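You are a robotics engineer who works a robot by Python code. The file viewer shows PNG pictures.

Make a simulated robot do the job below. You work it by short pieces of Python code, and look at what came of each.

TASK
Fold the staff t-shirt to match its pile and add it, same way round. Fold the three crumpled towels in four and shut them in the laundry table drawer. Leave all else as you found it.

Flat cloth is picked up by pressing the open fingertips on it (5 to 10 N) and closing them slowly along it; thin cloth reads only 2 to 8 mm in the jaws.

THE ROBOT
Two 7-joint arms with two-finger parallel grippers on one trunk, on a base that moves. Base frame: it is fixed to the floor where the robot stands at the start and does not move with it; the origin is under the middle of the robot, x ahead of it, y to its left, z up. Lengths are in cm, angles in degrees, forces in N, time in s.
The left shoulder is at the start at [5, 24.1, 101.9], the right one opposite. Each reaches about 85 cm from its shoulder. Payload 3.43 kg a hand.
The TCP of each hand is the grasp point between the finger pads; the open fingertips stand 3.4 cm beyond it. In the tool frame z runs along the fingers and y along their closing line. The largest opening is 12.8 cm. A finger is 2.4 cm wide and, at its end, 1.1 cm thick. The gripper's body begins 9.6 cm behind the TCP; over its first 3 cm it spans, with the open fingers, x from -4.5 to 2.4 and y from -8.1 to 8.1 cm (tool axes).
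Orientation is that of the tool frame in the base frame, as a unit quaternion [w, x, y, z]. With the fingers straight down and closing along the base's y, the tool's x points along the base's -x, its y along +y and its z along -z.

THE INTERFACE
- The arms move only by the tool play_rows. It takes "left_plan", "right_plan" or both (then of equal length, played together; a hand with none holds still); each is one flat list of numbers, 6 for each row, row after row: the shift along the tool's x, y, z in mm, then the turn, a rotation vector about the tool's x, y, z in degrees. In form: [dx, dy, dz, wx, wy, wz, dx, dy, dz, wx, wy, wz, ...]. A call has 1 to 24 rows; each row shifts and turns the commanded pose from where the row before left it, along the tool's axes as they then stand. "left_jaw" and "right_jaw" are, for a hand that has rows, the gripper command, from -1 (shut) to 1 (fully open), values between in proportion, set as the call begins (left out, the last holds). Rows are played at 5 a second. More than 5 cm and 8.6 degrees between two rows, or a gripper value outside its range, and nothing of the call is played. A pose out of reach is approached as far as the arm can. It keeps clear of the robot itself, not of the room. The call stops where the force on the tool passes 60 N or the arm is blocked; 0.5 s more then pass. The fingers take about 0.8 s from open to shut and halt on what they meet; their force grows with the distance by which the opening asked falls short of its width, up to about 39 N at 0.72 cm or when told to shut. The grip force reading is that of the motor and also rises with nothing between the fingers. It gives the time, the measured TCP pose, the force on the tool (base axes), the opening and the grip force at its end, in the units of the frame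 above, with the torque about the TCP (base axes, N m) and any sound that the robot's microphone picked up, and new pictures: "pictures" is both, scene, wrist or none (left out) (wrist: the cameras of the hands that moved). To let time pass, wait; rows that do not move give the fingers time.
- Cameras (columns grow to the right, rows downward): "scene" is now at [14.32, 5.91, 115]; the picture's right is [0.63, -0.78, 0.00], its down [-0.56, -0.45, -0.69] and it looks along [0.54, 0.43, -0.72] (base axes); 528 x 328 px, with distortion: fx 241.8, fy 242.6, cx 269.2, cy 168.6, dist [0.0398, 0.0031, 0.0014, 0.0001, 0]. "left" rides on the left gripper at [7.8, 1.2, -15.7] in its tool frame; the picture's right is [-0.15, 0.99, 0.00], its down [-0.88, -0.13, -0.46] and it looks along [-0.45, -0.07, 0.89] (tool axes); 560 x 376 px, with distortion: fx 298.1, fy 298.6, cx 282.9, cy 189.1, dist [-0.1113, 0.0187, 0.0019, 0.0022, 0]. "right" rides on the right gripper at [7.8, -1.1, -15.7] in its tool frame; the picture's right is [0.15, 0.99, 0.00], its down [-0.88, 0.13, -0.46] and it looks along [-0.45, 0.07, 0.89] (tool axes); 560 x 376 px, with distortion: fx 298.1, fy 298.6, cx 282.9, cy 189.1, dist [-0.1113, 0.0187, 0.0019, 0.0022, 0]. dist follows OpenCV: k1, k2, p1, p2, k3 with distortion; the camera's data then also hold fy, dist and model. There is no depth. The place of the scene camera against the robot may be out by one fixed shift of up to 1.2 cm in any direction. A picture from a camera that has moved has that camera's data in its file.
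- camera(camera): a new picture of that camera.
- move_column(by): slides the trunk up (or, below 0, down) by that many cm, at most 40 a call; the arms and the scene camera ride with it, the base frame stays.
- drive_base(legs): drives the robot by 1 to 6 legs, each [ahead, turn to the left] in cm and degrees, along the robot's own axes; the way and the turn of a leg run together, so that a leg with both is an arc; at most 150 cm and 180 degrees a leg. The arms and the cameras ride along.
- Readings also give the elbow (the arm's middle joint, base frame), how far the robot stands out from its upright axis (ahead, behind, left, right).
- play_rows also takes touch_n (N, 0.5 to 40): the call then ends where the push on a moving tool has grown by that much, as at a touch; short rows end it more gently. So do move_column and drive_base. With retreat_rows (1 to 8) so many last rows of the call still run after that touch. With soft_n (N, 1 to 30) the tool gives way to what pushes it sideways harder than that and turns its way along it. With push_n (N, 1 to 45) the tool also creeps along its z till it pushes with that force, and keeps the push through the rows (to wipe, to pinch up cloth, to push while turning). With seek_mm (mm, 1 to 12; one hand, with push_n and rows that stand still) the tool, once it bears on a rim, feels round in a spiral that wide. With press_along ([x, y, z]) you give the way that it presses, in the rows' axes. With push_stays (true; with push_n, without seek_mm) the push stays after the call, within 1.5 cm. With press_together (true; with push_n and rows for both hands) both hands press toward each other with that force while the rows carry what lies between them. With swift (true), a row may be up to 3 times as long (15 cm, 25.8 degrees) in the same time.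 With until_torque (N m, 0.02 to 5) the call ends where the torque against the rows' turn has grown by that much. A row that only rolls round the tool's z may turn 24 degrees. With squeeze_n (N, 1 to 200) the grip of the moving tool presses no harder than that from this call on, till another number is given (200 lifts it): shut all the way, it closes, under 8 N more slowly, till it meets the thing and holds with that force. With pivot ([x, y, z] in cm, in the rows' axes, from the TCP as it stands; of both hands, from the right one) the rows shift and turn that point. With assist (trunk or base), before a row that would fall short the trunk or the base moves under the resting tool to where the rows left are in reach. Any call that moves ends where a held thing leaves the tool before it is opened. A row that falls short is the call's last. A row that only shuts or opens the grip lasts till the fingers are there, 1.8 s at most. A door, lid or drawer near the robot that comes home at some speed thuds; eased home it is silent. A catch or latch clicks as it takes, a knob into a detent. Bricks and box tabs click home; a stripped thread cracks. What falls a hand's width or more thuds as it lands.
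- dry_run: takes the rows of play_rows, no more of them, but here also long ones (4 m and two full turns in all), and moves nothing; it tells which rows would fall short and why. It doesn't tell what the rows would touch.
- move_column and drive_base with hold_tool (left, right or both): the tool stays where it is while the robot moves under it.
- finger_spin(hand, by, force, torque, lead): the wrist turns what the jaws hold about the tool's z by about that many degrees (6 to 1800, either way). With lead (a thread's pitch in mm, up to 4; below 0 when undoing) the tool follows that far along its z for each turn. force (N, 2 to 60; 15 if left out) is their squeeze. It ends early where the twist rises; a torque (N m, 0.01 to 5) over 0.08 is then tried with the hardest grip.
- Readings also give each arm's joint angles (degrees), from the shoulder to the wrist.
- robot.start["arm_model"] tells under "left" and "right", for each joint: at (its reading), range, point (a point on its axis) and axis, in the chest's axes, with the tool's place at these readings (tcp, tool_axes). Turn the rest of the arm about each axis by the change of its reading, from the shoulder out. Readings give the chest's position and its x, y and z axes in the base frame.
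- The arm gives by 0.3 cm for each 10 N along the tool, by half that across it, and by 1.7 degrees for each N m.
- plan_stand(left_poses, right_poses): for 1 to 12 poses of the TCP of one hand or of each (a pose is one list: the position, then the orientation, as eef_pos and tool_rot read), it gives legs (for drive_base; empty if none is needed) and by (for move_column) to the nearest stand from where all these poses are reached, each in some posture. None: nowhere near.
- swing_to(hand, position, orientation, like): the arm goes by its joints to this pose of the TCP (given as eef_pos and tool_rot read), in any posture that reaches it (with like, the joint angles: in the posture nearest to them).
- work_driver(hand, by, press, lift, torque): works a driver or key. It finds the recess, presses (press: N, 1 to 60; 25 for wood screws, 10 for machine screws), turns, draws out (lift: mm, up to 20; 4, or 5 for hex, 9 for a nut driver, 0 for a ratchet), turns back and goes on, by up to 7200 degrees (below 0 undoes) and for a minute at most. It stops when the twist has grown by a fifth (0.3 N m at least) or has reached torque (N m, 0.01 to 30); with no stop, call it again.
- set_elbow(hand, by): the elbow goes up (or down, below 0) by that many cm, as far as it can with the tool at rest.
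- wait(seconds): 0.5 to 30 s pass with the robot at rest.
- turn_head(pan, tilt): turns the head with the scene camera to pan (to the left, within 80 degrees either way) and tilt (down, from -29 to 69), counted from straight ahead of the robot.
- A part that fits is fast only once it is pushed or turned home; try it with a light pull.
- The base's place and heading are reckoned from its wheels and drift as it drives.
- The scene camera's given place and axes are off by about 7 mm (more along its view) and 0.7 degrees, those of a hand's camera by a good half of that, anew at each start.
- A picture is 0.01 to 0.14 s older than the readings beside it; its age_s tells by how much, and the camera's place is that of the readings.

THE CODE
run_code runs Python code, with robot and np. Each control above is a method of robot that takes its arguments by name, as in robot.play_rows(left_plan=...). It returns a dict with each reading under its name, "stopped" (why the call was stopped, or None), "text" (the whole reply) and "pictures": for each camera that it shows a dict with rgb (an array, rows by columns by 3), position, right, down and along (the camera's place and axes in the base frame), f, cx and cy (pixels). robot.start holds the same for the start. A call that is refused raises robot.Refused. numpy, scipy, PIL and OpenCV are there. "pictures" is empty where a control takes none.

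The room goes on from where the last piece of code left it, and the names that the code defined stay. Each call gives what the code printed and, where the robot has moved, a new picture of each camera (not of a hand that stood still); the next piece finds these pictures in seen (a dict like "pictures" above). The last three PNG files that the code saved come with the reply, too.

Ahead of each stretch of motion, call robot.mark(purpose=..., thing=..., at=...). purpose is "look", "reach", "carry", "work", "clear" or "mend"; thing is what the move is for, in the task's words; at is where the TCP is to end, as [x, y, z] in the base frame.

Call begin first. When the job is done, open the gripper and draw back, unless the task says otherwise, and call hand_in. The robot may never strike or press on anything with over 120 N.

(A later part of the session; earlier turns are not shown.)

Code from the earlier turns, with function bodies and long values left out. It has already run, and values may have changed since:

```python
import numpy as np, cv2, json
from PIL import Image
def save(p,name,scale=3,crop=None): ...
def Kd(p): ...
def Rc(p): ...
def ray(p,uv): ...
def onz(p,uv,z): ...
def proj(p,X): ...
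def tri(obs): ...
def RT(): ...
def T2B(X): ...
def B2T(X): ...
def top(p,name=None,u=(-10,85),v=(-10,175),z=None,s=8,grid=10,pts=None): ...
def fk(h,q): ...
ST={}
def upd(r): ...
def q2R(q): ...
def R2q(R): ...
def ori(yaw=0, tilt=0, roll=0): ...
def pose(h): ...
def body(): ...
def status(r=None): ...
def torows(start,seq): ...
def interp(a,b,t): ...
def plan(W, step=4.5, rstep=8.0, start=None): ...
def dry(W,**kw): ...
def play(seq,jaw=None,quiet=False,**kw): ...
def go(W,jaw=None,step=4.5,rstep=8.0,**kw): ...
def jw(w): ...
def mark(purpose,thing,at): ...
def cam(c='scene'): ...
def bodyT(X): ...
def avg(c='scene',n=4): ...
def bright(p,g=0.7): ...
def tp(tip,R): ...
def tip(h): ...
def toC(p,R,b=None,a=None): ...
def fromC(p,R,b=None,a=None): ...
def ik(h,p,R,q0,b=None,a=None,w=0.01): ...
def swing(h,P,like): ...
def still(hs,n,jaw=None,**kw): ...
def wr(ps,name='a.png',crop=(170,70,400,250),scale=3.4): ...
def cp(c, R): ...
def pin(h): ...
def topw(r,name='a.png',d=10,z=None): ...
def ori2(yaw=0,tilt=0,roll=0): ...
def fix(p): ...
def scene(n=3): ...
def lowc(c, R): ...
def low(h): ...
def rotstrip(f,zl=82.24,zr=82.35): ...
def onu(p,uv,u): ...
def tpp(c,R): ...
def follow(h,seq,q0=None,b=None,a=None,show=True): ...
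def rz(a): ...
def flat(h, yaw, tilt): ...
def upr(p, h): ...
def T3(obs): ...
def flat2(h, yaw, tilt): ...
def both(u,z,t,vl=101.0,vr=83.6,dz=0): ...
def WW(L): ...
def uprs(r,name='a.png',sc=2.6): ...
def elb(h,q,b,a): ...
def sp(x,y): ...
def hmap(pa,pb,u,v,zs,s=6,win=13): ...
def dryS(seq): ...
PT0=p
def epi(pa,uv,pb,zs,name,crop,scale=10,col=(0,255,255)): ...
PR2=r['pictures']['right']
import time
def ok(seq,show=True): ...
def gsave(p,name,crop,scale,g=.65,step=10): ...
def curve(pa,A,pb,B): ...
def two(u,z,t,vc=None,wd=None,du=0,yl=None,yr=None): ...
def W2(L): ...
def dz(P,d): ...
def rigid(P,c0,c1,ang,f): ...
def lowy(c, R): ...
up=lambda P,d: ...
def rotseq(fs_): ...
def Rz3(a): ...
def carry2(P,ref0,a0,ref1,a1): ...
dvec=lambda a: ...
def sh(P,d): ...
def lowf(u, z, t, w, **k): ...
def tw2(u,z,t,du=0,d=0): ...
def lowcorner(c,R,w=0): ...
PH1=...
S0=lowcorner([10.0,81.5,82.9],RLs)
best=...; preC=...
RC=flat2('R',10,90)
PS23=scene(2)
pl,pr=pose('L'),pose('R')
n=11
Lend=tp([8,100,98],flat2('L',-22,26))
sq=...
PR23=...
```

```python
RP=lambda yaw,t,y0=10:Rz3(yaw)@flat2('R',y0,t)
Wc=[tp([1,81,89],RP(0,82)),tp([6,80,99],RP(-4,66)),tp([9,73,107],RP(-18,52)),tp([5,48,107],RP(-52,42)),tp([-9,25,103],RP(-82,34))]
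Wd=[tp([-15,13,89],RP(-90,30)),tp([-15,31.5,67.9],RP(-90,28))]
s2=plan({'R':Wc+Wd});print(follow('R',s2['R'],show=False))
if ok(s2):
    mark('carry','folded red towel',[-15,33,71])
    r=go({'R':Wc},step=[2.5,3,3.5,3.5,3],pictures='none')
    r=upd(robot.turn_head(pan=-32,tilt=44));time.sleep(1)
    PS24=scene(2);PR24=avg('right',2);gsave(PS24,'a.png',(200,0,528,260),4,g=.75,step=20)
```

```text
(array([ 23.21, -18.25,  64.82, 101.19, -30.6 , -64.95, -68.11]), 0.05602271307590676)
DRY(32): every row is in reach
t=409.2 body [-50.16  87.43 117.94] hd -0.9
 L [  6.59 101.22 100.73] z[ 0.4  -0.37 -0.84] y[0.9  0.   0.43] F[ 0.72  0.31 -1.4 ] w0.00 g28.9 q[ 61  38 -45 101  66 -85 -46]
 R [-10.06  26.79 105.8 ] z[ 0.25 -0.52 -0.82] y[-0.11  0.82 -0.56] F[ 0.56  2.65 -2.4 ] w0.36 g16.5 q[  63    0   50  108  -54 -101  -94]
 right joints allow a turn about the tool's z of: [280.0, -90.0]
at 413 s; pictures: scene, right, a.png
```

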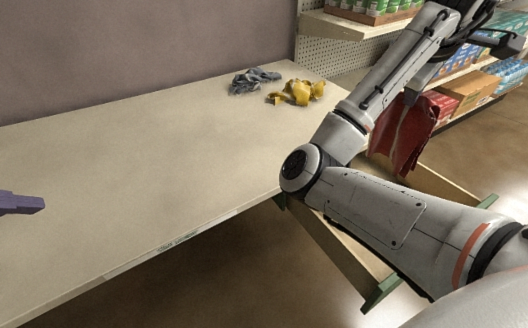

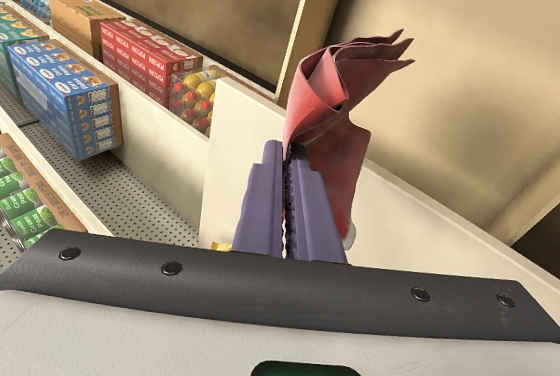

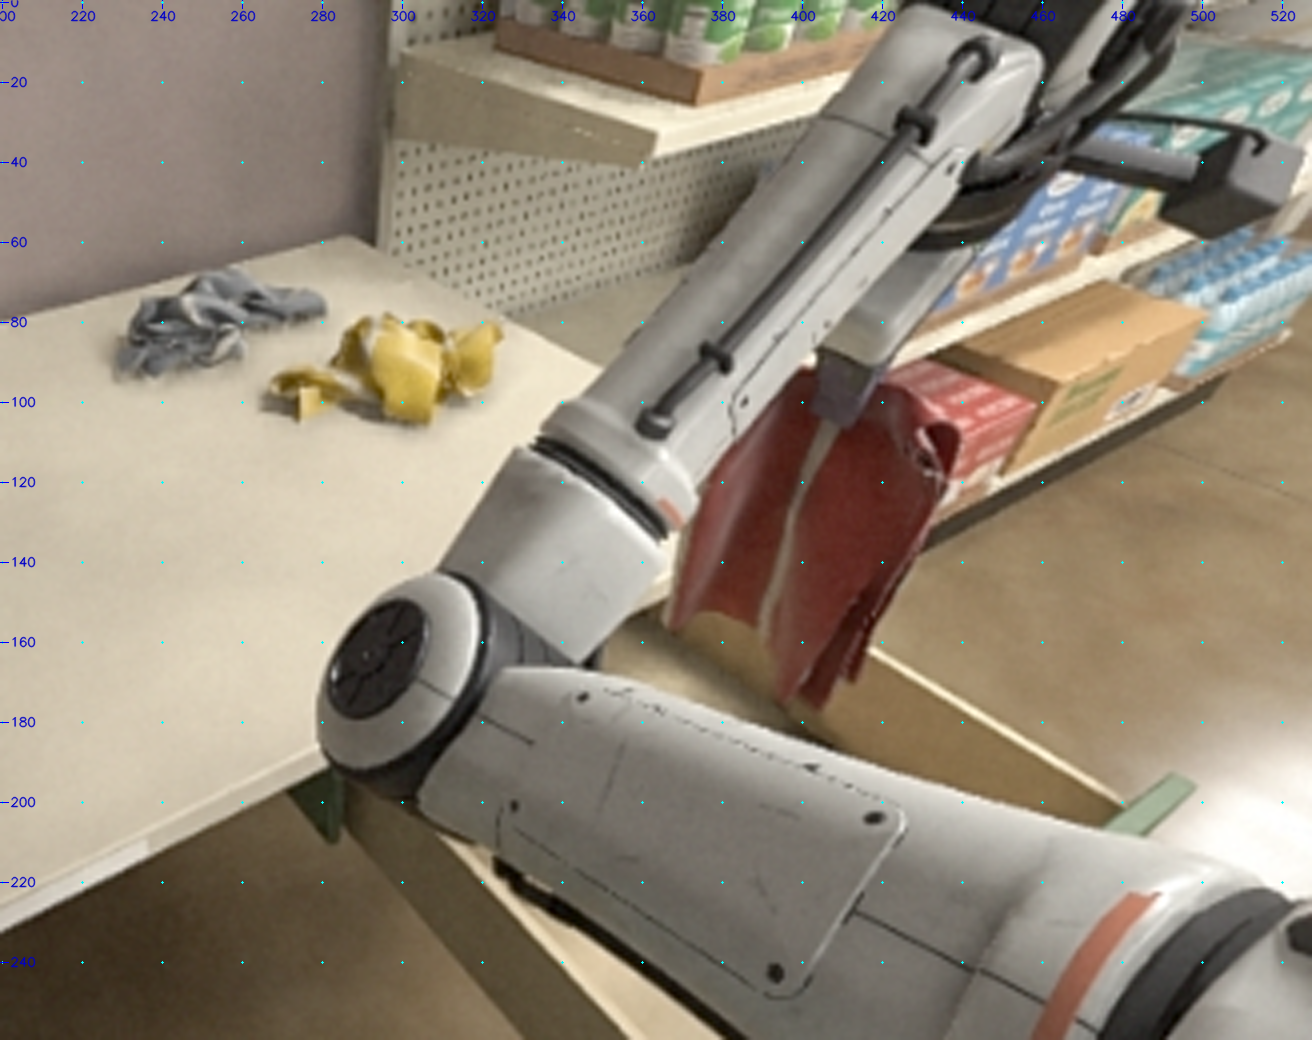

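```python
print(B2T(ST['right_elbow']))
Wd=[tp([-14,14,95],RP(-90,28)),tp([-14.5,11.5,88.5],RP(-90,22)),tp([-14.5,17.5,84.5],RP(-90,20)),tp([-14.5,26.5,77],RP(-90,20)),tp([-14.5,33,70.8],RP(-90,20))]
s2=plan({'R':Wd},step=[3,2.5,2,2,1.6])
q=np.array(ST['right_joint angles']);b,a=body()
for i,P in enumerate(s2['R']):
    q,e=ik('R',P[0],P[1],q)
    if i%3==0: print(q.round(),round(e,1),elb('R',q,b,a).round(0))
good=ok(s2)
```

```text
[-17.39  61.29 104.9 ]
[ 62.   3.  53. 106. -53. -99. -94.] 0.0 [-18.  60. 105.]
[ 61.  12.  62.  96. -48. -94. -92.] 0.0 [-19.  55. 104.]
[ 60.  19.  69.  84. -45. -90. -90.] 0.0 [-21.  51. 104.]
[ 57.  16.  73.  85. -44. -89. -90.] 0.0 [-21.  53. 102.]
[ 53.   7.  75.  93. -43. -88. -90.] 0.0 [-21.  57. 100.]
[ 49.  -2.  77.  99. -41. -85. -89.] 0.0 [-22.  62.  98.]
[ 46. -10.  78. 103. -39. -80. -87.] 0.0 [-23.  66.  97.]
[ 43. -16.  79. 105. -38. -75. -85.] 0.0 [-24.  69.  96.]
DRY(24): every row is in reach
at 413 s; pictures: scene
```

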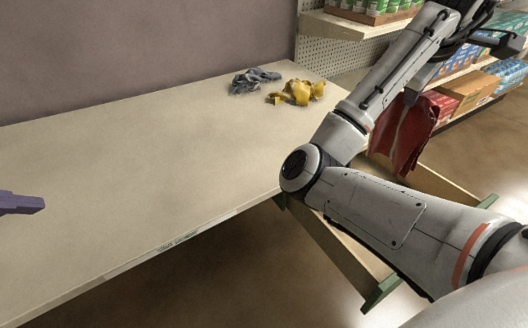

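```python
r=play(s2,pictures='none')
PS25=scene(2);PR25=avg('right',2);gsave(PS25,'a.png',(240,120,528,328),4,g=.75,step=20);gsave(PR25,'b.png',(0,0,560,300),2.4,g=.75,step=20)
```

```text
t=418.3 body [-50.16  87.43 118.01] hd -0.9
 L [  6.59 101.21 100.72] z[ 0.4  -0.37 -0.84] y[0.9  0.   0.43] F[ 1.3  -0.17 -1.9 ] w0.00 g29.0 q[ 61  38 -45 101  66 -85 -46]
 R [-15.08  34.08  73.93] z[ 0.17 -0.34 -0.92] y[-0.    0.94 -0.35] F[ 1.   2.  -1.9] w0.36 g16.7 q[ 29 -16  67 104 -31 -78 -73]
 right joints allow a turn about the tool's z of: [30.0, -200.0]
at 419 s; pictures: scene, right, a.png, b.png
```

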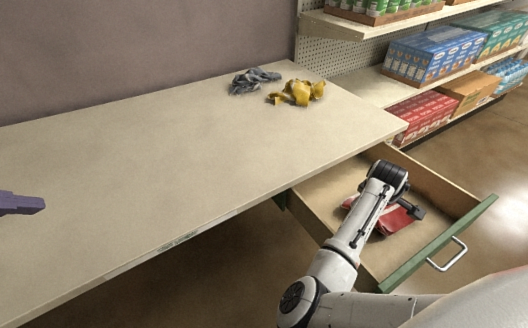

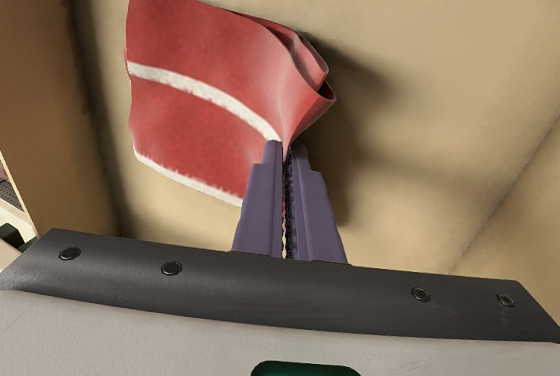

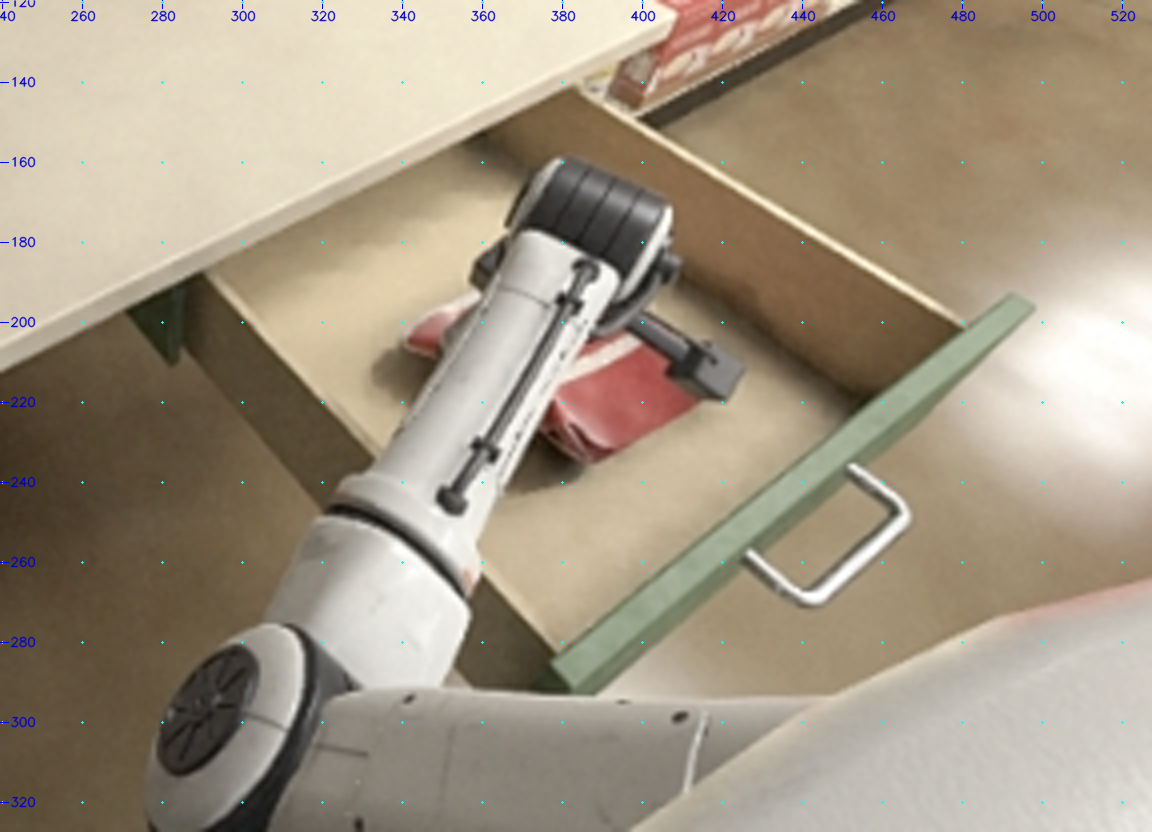

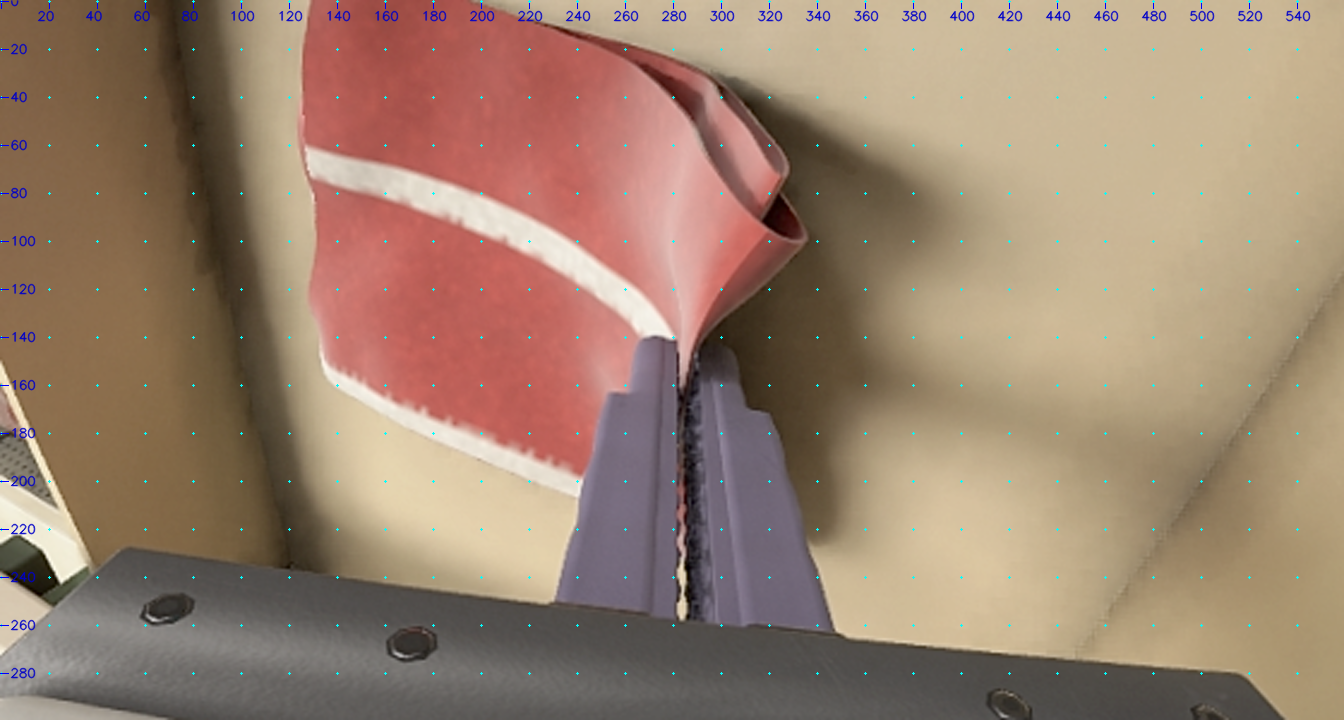

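```python
for z in (65,66,67): print(z,B2T(onz(PR25,[(75,20),(116,225),(552,128),(452,268),(128,68)],z)).round(1).tolist())
r=go({'R':[tp([-14.5,34.6,68.1],RP(-90,24))]},step=.8,touch_n=7,pictures='none')
mark('clear','folded red towel',[-15,40,90])
r=still('R',3,jaw=jw(2.6),squeeze_n=200,pictures='none')
r=go({'R':[tp([-14.5,36.6,69.6],RP(-90,22)),tp([-14.5,38.2,73],RP(-90,20)),tp([-14.5,38,84],RP(-88,22))]},step=[1.3,2,4],pictures='none')
PS25=scene(2);PR25=avg('right',2)
Image.fromarray(np.hstack([top(bright(p,.8),None,u=(-33,3),v=(3,52),s=15,grid=5,z=66.6) for p in (PS25,PR25)])).save('a.png')
```

```text
65 [[-19.6, 6.4, 65.0], [10.0, 5.6, 65.0], [-20.6, 49.0, 65.0], [-6.1, 49.0, 65.0], [-15.9, 13.3, 65.0]]
66 [[-19.9, 7.8, 66.0], [8.5, 7.0, 66.0], [-20.8, 48.5, 66.0], [-7.0, 48.5, 66.0], [-16.3, 14.4, 66.0]]
67 [[-20.1, 9.2, 67.0], [6.9, 8.4, 67.0], [-21.0, 48.0, 67.0], [-7.9, 48.0, 67.0], [-16.7, 15.5, 67.0]]
t=421.3 body [-50.16  87.43 118.06] hd -0.9
 L [  6.59 101.2  100.71] z[ 0.4  -0.37 -0.84] y[0.9  0.   0.43] F[ 1.86  0.29 -1.6 ] w0.00 g28.8 q[ 61  38 -45 101  66 -85 -46]
 R [-15.05  35.95  71.19] z[ 0.17 -0.4  -0.9 ] y[-0.    0.91 -0.4 ] F[-1.04  1.45 -0.9 ] w0.36 g17.0 q[  2  -2  36 103 -15 -82 -40]
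 right joints allow a turn about the tool's z of: [0.0, -210.0]
t=422.6 body [-50.16  87.43 118.06] hd -0.9
 L [  6.58 101.21 100.72] z[ 0.4  -0.37 -0.84] y[0.9  0.   0.43] F[ 1.73  0.23 -1.4 ] w0.00 g29.5 q[ 61  38 -45 101  66 -85 -46]
 R [-15.06  35.95  71.2 ] z[ 0.17 -0.4  -0.9 ] y[-0.    0.92 -0.4 ] F[-1.2  1.6 -1. ] w2.56 g0.1 q[  2  -2  36 103 -15 -82 -40]
 right joints allow a turn about the tool's z of: [0.0, -210.0]
t=424.6 body [-50.16  87.43 118.02] hd -0.9
 L [  6.59 101.2  100.72] z[ 0.4  -0.37 -0.84] y[0.9  0.   0.43] F[ 1.73  0.23 -1.7 ] w0.00 g28.8 q[ 61  38 -45 101  66 -85 -46]
 R [-15.2   39.3   87.15] z[ 0.19 -0.36 -0.91] y[-0.03  0.93 -0.38] F[-0.05  1.99 -1.7 ] w2.56 g0.1 q[  11    4   30  125  -16 -115  -45]
 right joints allow a turn about the tool's z of: [100.0, -130.0]
at 425 s; pictures: scene, right, a.png
```

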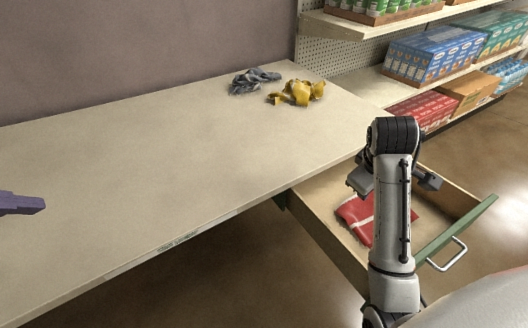

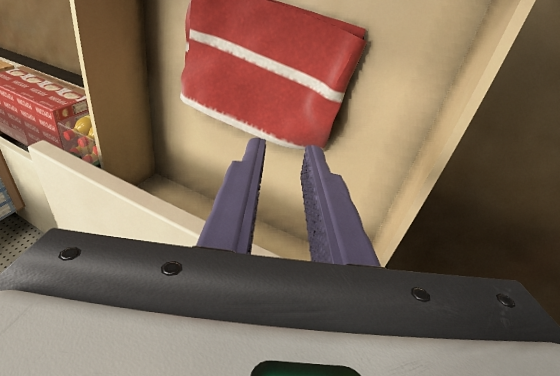

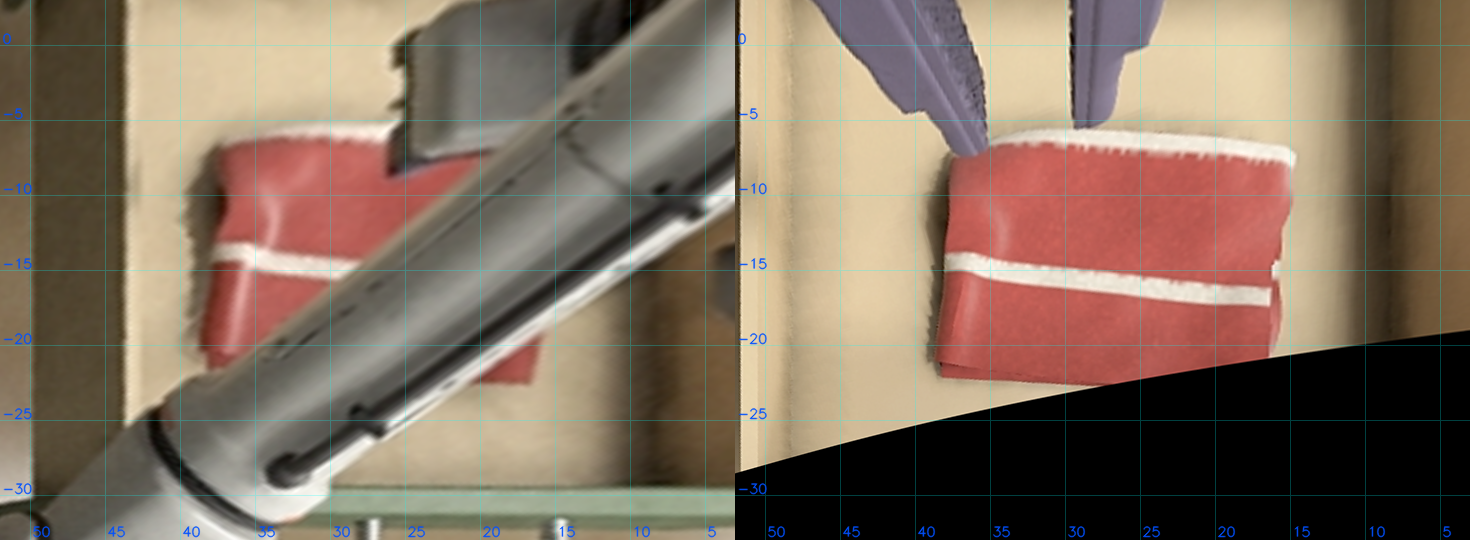

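```python
PS26=scene(6)
def around(p,X,name,rad=45,scale=9,g=.75):
    c=proj(p,T2B(X))[0];x0,y0=int(max(0,c[0]-rad)),int(max(0,c[1]-rad*.7));H,Wd_=p['rgb'].shape[:2]
    gsave(p,name,(x0,y0,min(Wd_,x0+2*rad),min(H,y0+int(1.4*rad))),scale,g=g)
around(PS26,[42,25,84],'a.png',rad=55,scale=11)
around(PT0,[42,25,84],'b.png',rad=80,scale=8)
around(PR2,[42,25,84],'c.png',rad=150,scale=4)
print(B2T(PT0['position']),B2T(PS26['position']))
```

```text
[-10.66  70.4  131.83] [-35.08  80.91 131.53]
at 425 s; pictures: a.png, b.png, c.png
```

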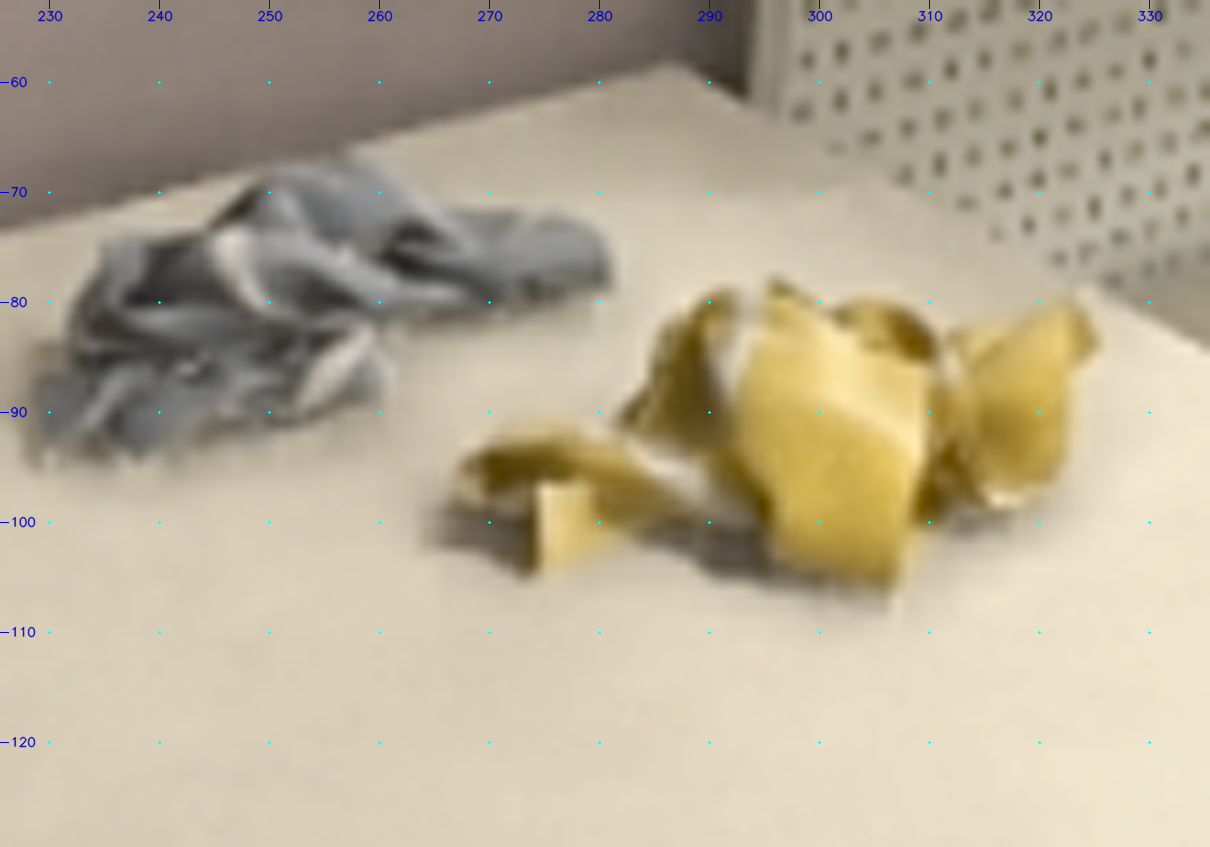

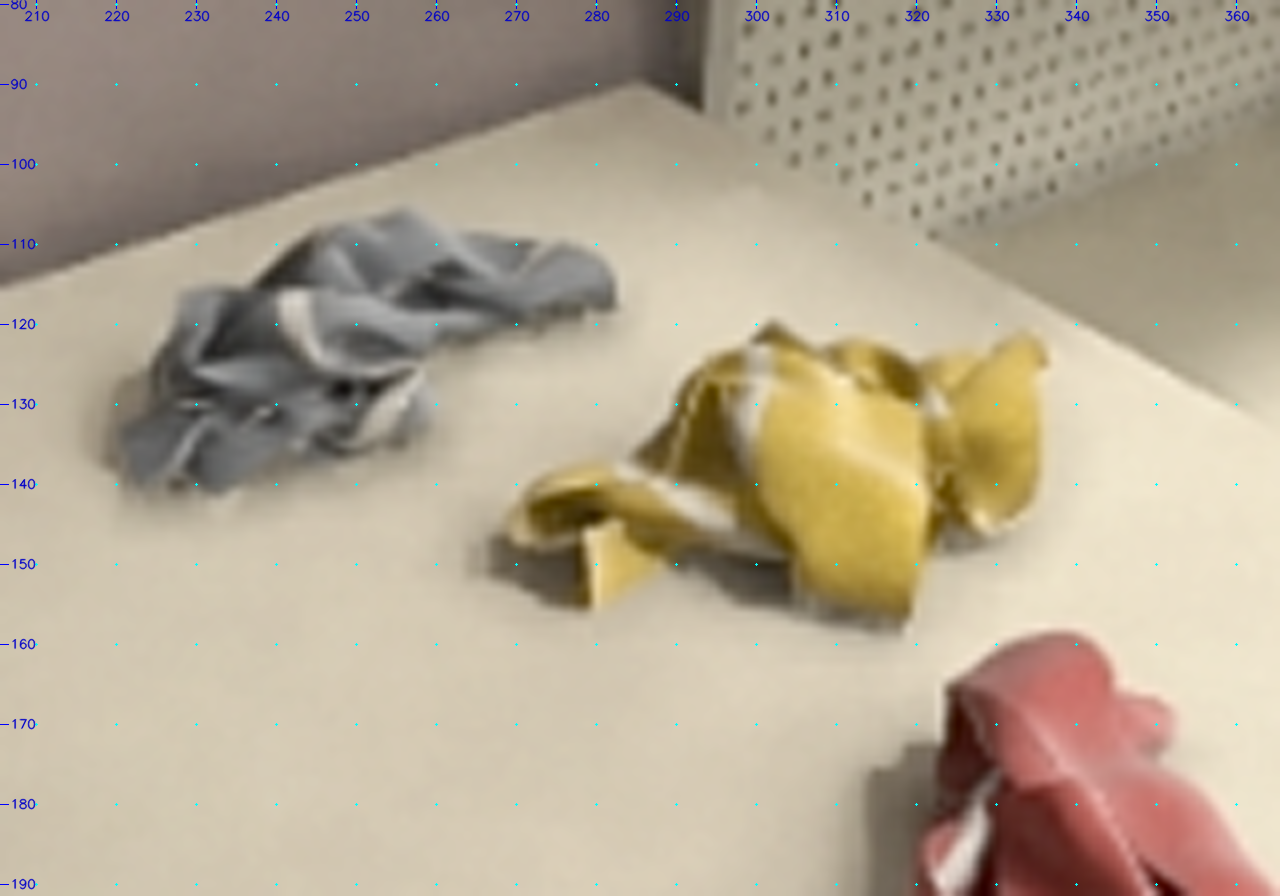

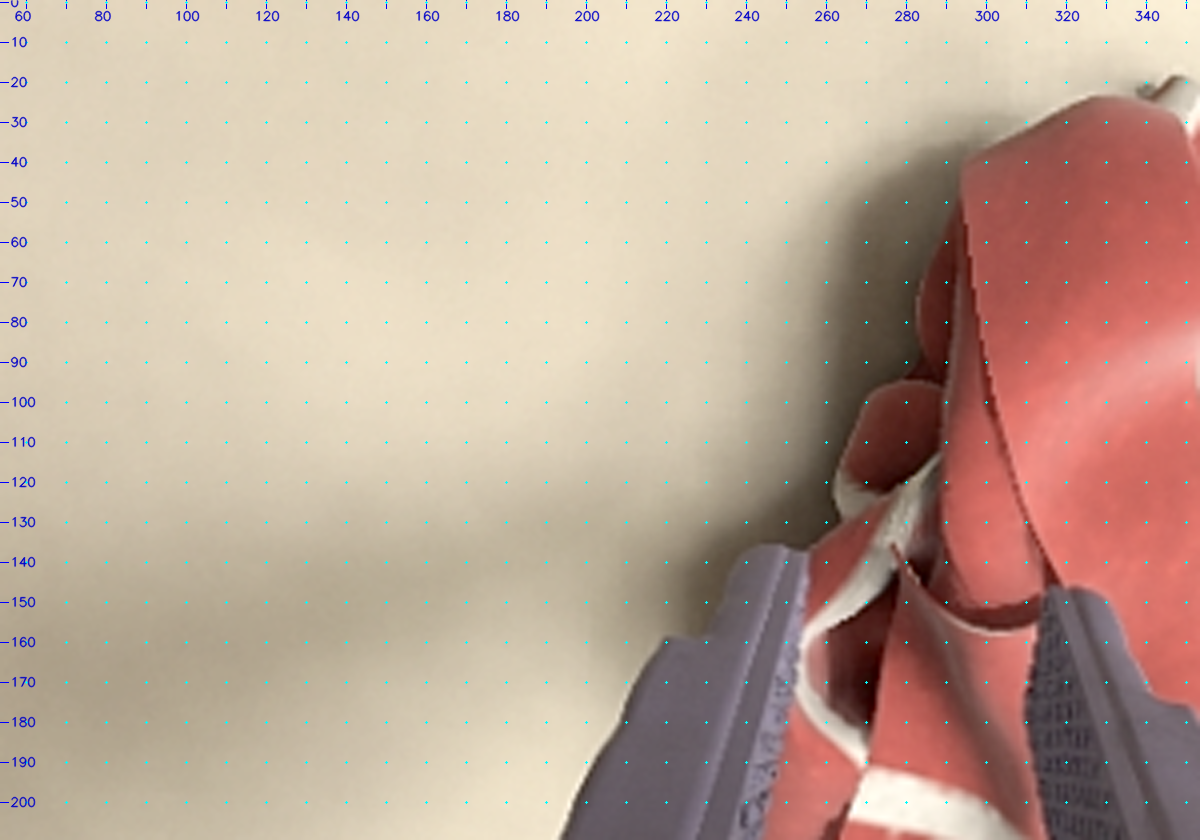

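```python
Wy=[tp([-10,38,91],interp(pose('R'),tp([0,38,94],ori(-29,32)),.4)[1]),tp([1,38,94],ori(-29,32))]
sq=plan({'R':Wy});print(follow('R',sq['R'],show=False))
if ok(sq):
    mark('reach','yellow towel corner',[26,38,96])
    r=play(sq,jaw={'R':jw(5)},pictures='none',quiet=True)
    r=upd(robot.drive_base(legs=[[25,0]]));status(r)
    PY1=avg('right',4);PS27=scene(5)
    gsave(PY1,'a.png',(120,0,460,230),4,g=.8,step=20);around(PS27,[40,26,84],'b.png',rad=55,scale=11)
```

```text
(array([  51.42,  -12.36,   48.56,  109.11,  -35.25, -101.09,  -34.11]), 0.02797752408481873)
DRY(7): every row is in reach
t=429.2 body [-25.17  86.95 118.09] hd -1.1
 L [ 31.66 100.32 100.7 ] z[ 0.4  -0.37 -0.84] y[ 0.9  -0.    0.43] F[ 2.34 -0.89 -1.9 ] w0.00 g29.3 q[ 61  38 -45 101  66 -85 -46]
 R [24.13 37.92 96.81] z[ 0.46 -0.26 -0.85] y[0.49 0.87 0.  ] F[ 0.77  3.   -2.4 ] w4.96 g0.1 q[  50  -11   47  109  -33 -102  -33]
at 429 s; pictures: scene, right, left, a.png, b.png
```

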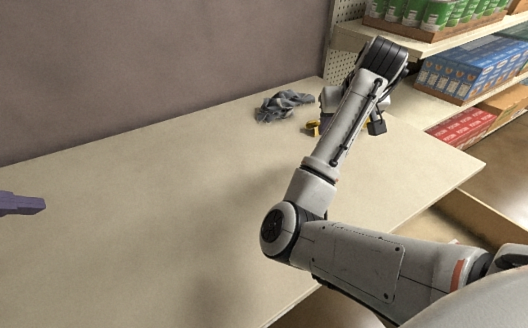

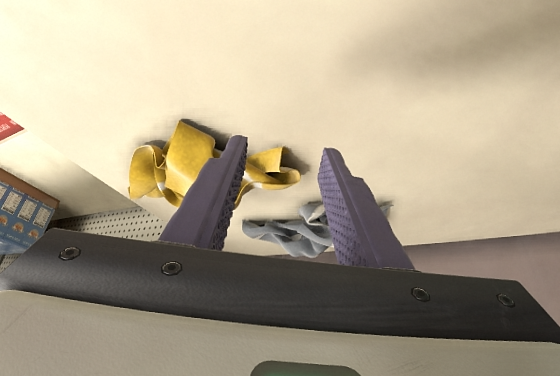

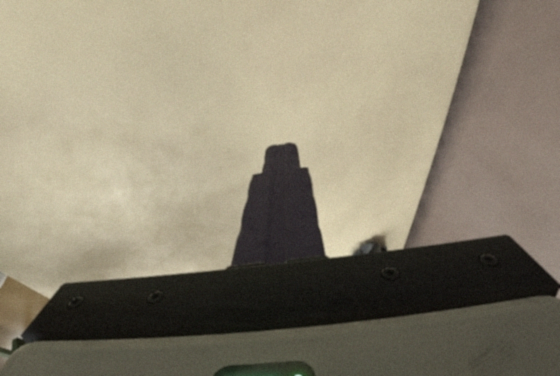

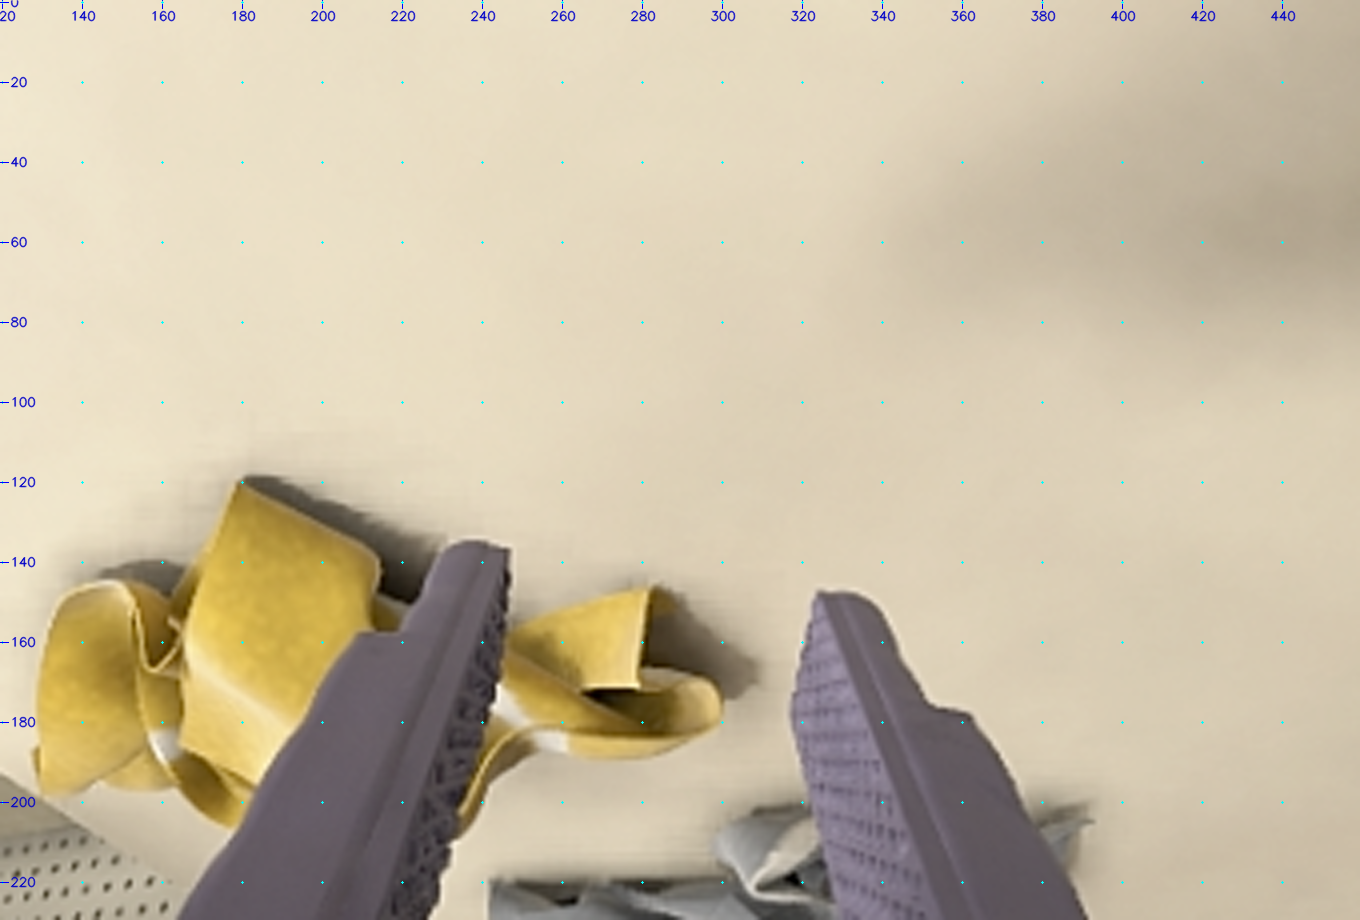

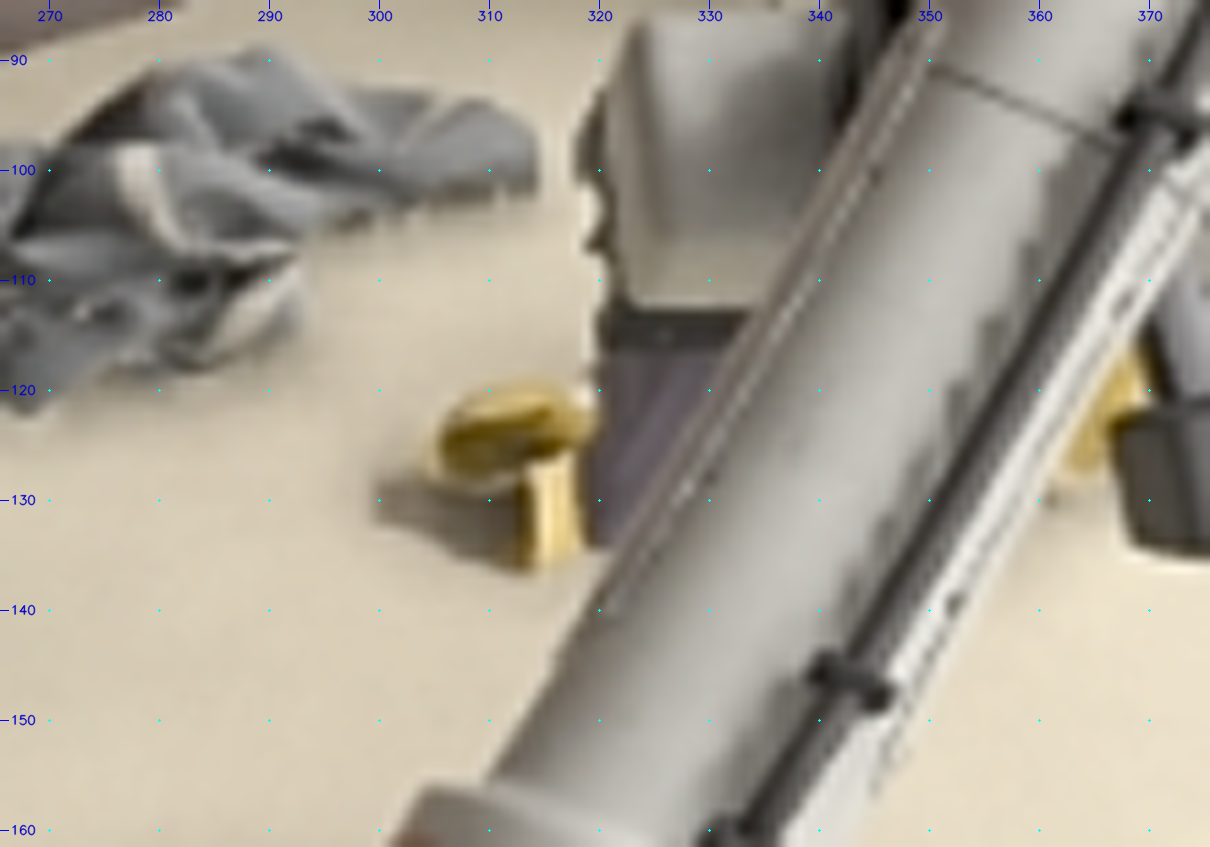

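```python
PY1=avg('right',8)
im=bright(PY1,.7)['rgb'][130:215,225:325];Image.fromarray(cv2.resize(np.ascontiguousarray(im[::-1,::-1]),None,fx=12,fy=12,interpolation=cv2.INTER_CUBIC)).save('a.png')
print('top',T3([(PY1,(279,171)),(PS27,(314.5,126.5))]),T3([(PY1,(279,171)),(PS26,(274.5,96.5))]))
print('foot',T3([(PY1,(282,146.5)),(PS27,(315,136.5))]),B2T(onz(PY1,[(282,146.5),(247,157),(180,120)],82.1)))
print('top2',T3([(PY1,(265,172)),(PS26,(279.5,96))]))
print('loop',T3([(PY1,(300,175)),(PS27,(304,125.5))]))
print(B2T(PY1['position']))
around(PH1,[38,28,84],'b.png',rad=45,scale=12)
```

```text
top (array([38.43, 30.52, 85.05]), [0.35, 0.35]) (array([38.34, 30.78, 85.  ]), [0.26, 0.26])
foot (array([36.38, 31.64, 82.83]), [0.22, 0.22]) [[36.86 31.38 82.1 ]
 [37.51 26.03 82.1 ]
 [28.65 21.66 82.1 ]]
top2 (array([37.27, 29.28, 85.4 ]), [0.08, 0.08])
loop (array([41.95, 32.  , 83.82]), [0.51, 0.51])
[ 10.52  44.16 105.94]
at 429 s; pictures: a.png, b.png
```

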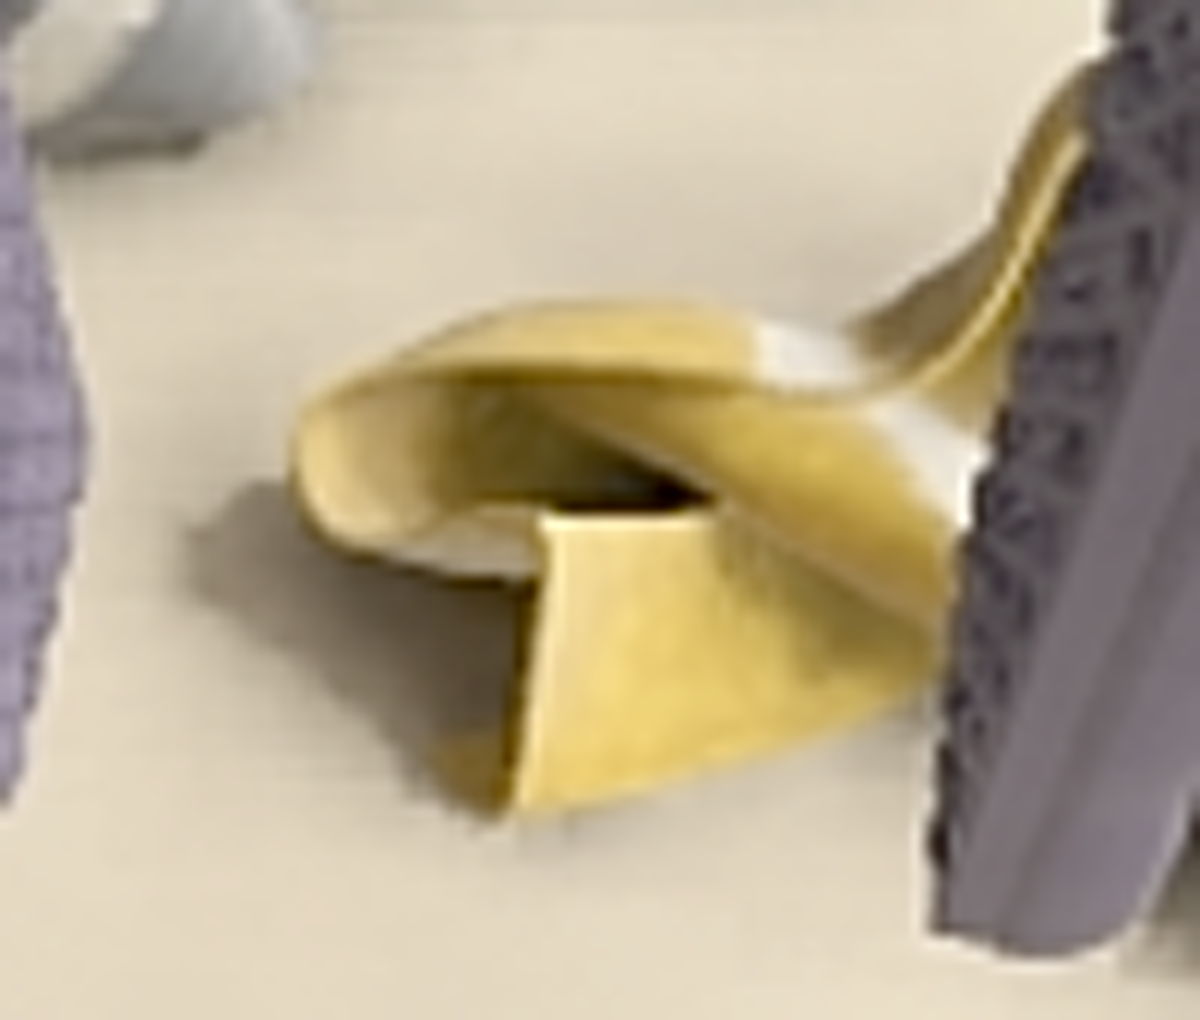

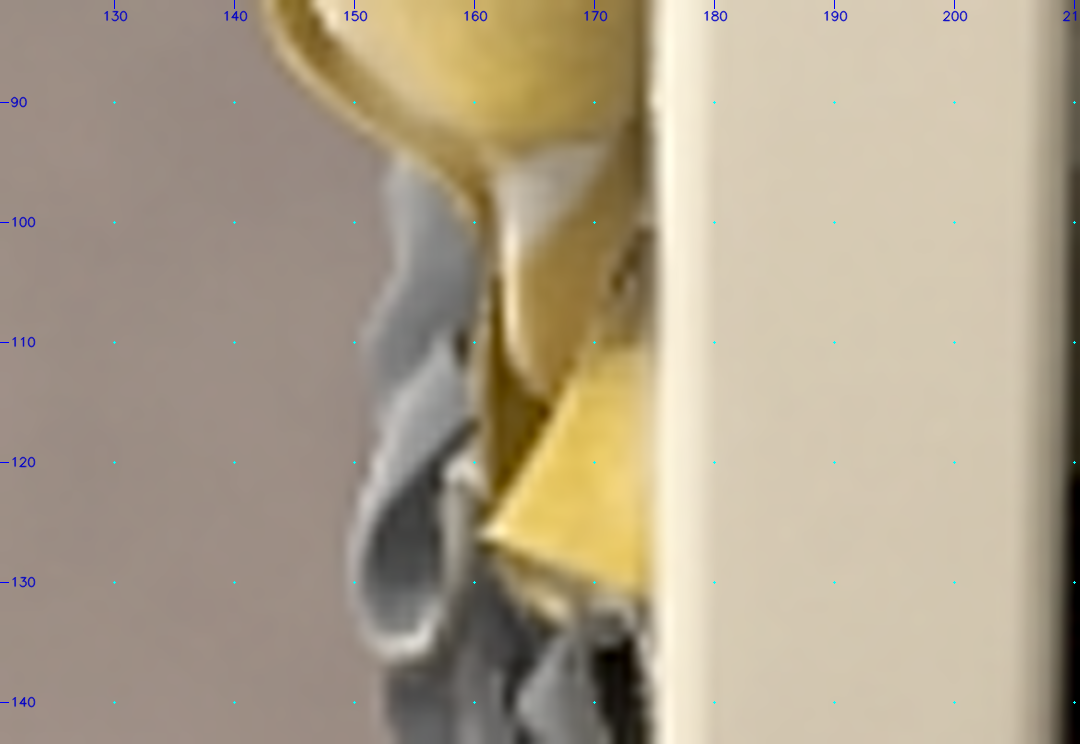

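```python
RY=ori2(-82,40);tgt=np.array([37.6,29.5,83.4])
pre=tp(tgt-6.5*RY[:,2],RY);fin=tp(tgt,RY)
sq=plan({'R':[pre,fin]},step=4,rstep=8.4);print(len(sq['R']),follow('R',sq['R'],show=False))
q=np.array(ST['right_joint angles']);b,a=body()
for i,P in enumerate(sq['R']):
    q,e=ik('R',P[0],P[1],q)
    if i%3==0: print(q.round(),round(e,1),elb('R',q,b,a).round(0))
if ok(sq):
    r=go({'R':[pre]},step=4,rstep=8.4,jaw={'R':jw(3.8)},pictures='none')
    PY2=avg('right',4);gsave(PY2,'a.png',(180,30,400,240),5,g=.8)
```

```text
19 (array([  59.69,   14.15,    3.4 ,   32.14,  -33.17,  -77.7 , -109.62]), 0.015343665281401865)
[  50.   -8.   45.  105.  -33. -103.  -37.] 0.0 [ 4. 65. 99.]
[  50.   -2.   38.   94.  -33. -105.  -51.] 0.0 [ 4. 62. 99.]
[  51.    3.   30.   82.  -33. -105.  -65.] 0.0 [  4.  60. 100.]
[  52.    6.   22.   71.  -33. -103.  -79.] 0.0 [  5.  58. 101.]
[ 54.   9.  13.  60. -34. -98. -94.] 0.0 [  5.  57. 102.]
[  56.   10.    5.   51.  -34.  -93. -109.] 0.0 [  6.  56. 103.]
[  60.   14.    3.   32.  -33.  -78. -110.] 0.0 [  6.  55. 105.]
DRY(19): every row is in reach
t=433.2 body [-25.12  86.96 118.19] hd -1.1
 L [ 31.68 100.33 100.72] z[ 0.4  -0.37 -0.84] y[ 0.9  -0.    0.44] F[ 2.41 -1.01 -1.8 ] w0.00 g28.6 q[ 61  38 -45 101  66 -85 -46]
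 R [36.78 35.85 90.99] z[ 0.09 -0.64 -0.77] y[-0.99 -0.14 -0.  ] F[-0.92  2.56 -0.2 ] w3.76 g0.1 q[  56   11    2   49  -33  -91 -114]
 right joints allow a turn about the tool's z of: [290.0, -70.0]
at 433 s; pictures: scene, right, a.png
```

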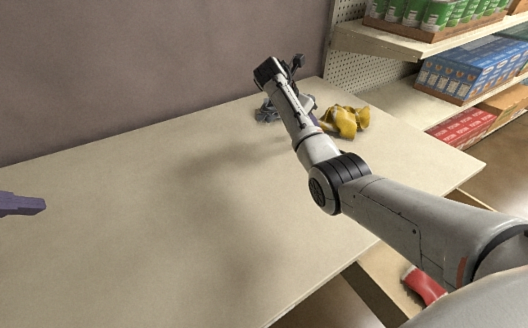

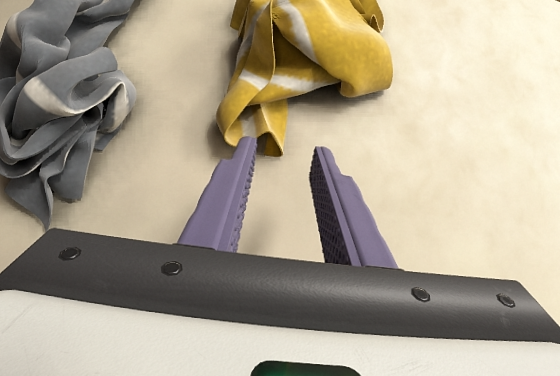

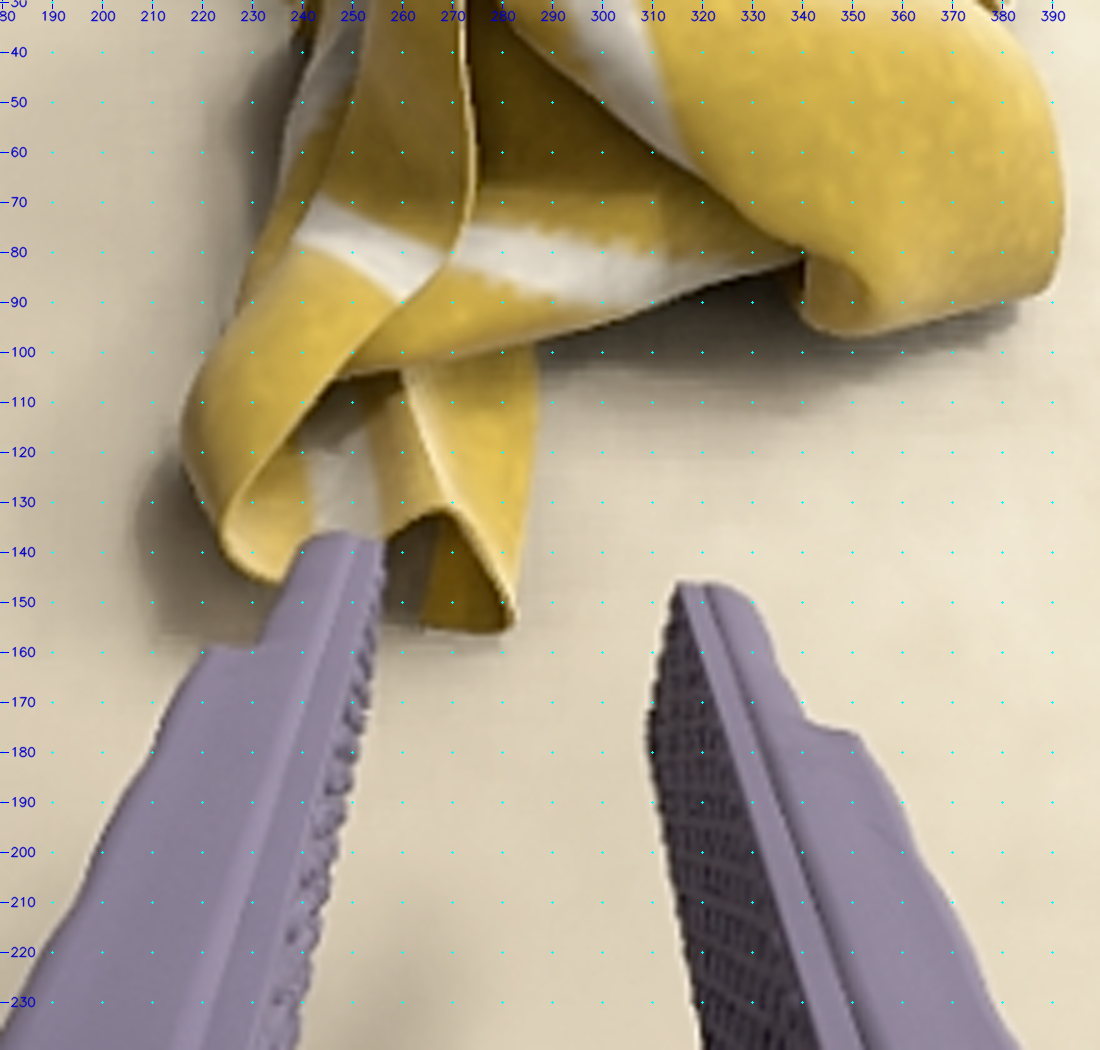

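```python
ap,e=T3([(PY1,(279,171)),(PY2,(269,131))]);print(ap,e,T3([(PY1,(282,146.5)),(PY2,(282,154))]),B2T(onz(PY2,[(264,155),(248,138)],82.2)))
tgt=np.array([ap[0]-0.1,ap[1]-1.3,83.2])
r=go({'R':[tp(tgt-2.5*RY[:,2],RY),tp(tgt,RY)]},step=[2.2,1.3],pictures='none')
p1=avg('right',1)
mark('work','yellow towel',pose('R')[0])
r=still('R',4,jaw=-1,squeeze_n=200,pictures='none') if 0 else still('R',10,jaw=-1,squeeze_n=16,pictures='none')
wr([p1,avg('right',1)],'a.png',crop=(190,40,390,230),scale=3.6)
```

```text
[38.95 30.03 84.31] [0.26, 0.26] (array([37.37, 30.82, 81.7 ]), [0.31, 0.31]) [[38.89 31.23 82.2 ]
 [40.74 30.05 82.2 ]]
t=434.8 body [-25.12  86.96 118.19] hd -1.1
 L [ 31.68 100.34 100.72] z[ 0.4  -0.37 -0.84] y[ 0.9  -0.    0.44] F[ 2.41 -1.01 -1.9 ] w0.00 g28.5 q[ 61  38 -45 101  66 -85 -46]
 R [38.52 30.88 85.79] z[ 0.09 -0.64 -0.76] y[-0.99 -0.14 -0.  ] F[-0.05  4.49 -0.1 ] w3.76 g0.0 q[  69   15    0   13  -34  -69 -104]
 right joints allow a turn about the tool's z of: [280.0, -70.0]
t=438.5 body [-25.12  86.96 118.06] hd -1.1
 L [ 31.68 100.33 100.72] z[ 0.4  -0.37 -0.84] y[ 0.9  -0.    0.44] F[ 1.99 -1.41 -1.1 ] w0.00 g28.9 q[ 61  38 -45 101  66 -85 -46]
 R [38.53 30.93 85.79] z[ 0.09 -0.64 -0.77] y[-0.99 -0.14 -0.  ] F[-1.2  4.1 -0.6] w1.22 g13.4 q[  69   15    0   14  -33  -70 -105]
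 right joints allow a turn about the tool's z of: [280.0, -70.0]
at 439 s; pictures: scene, right, a.png
```

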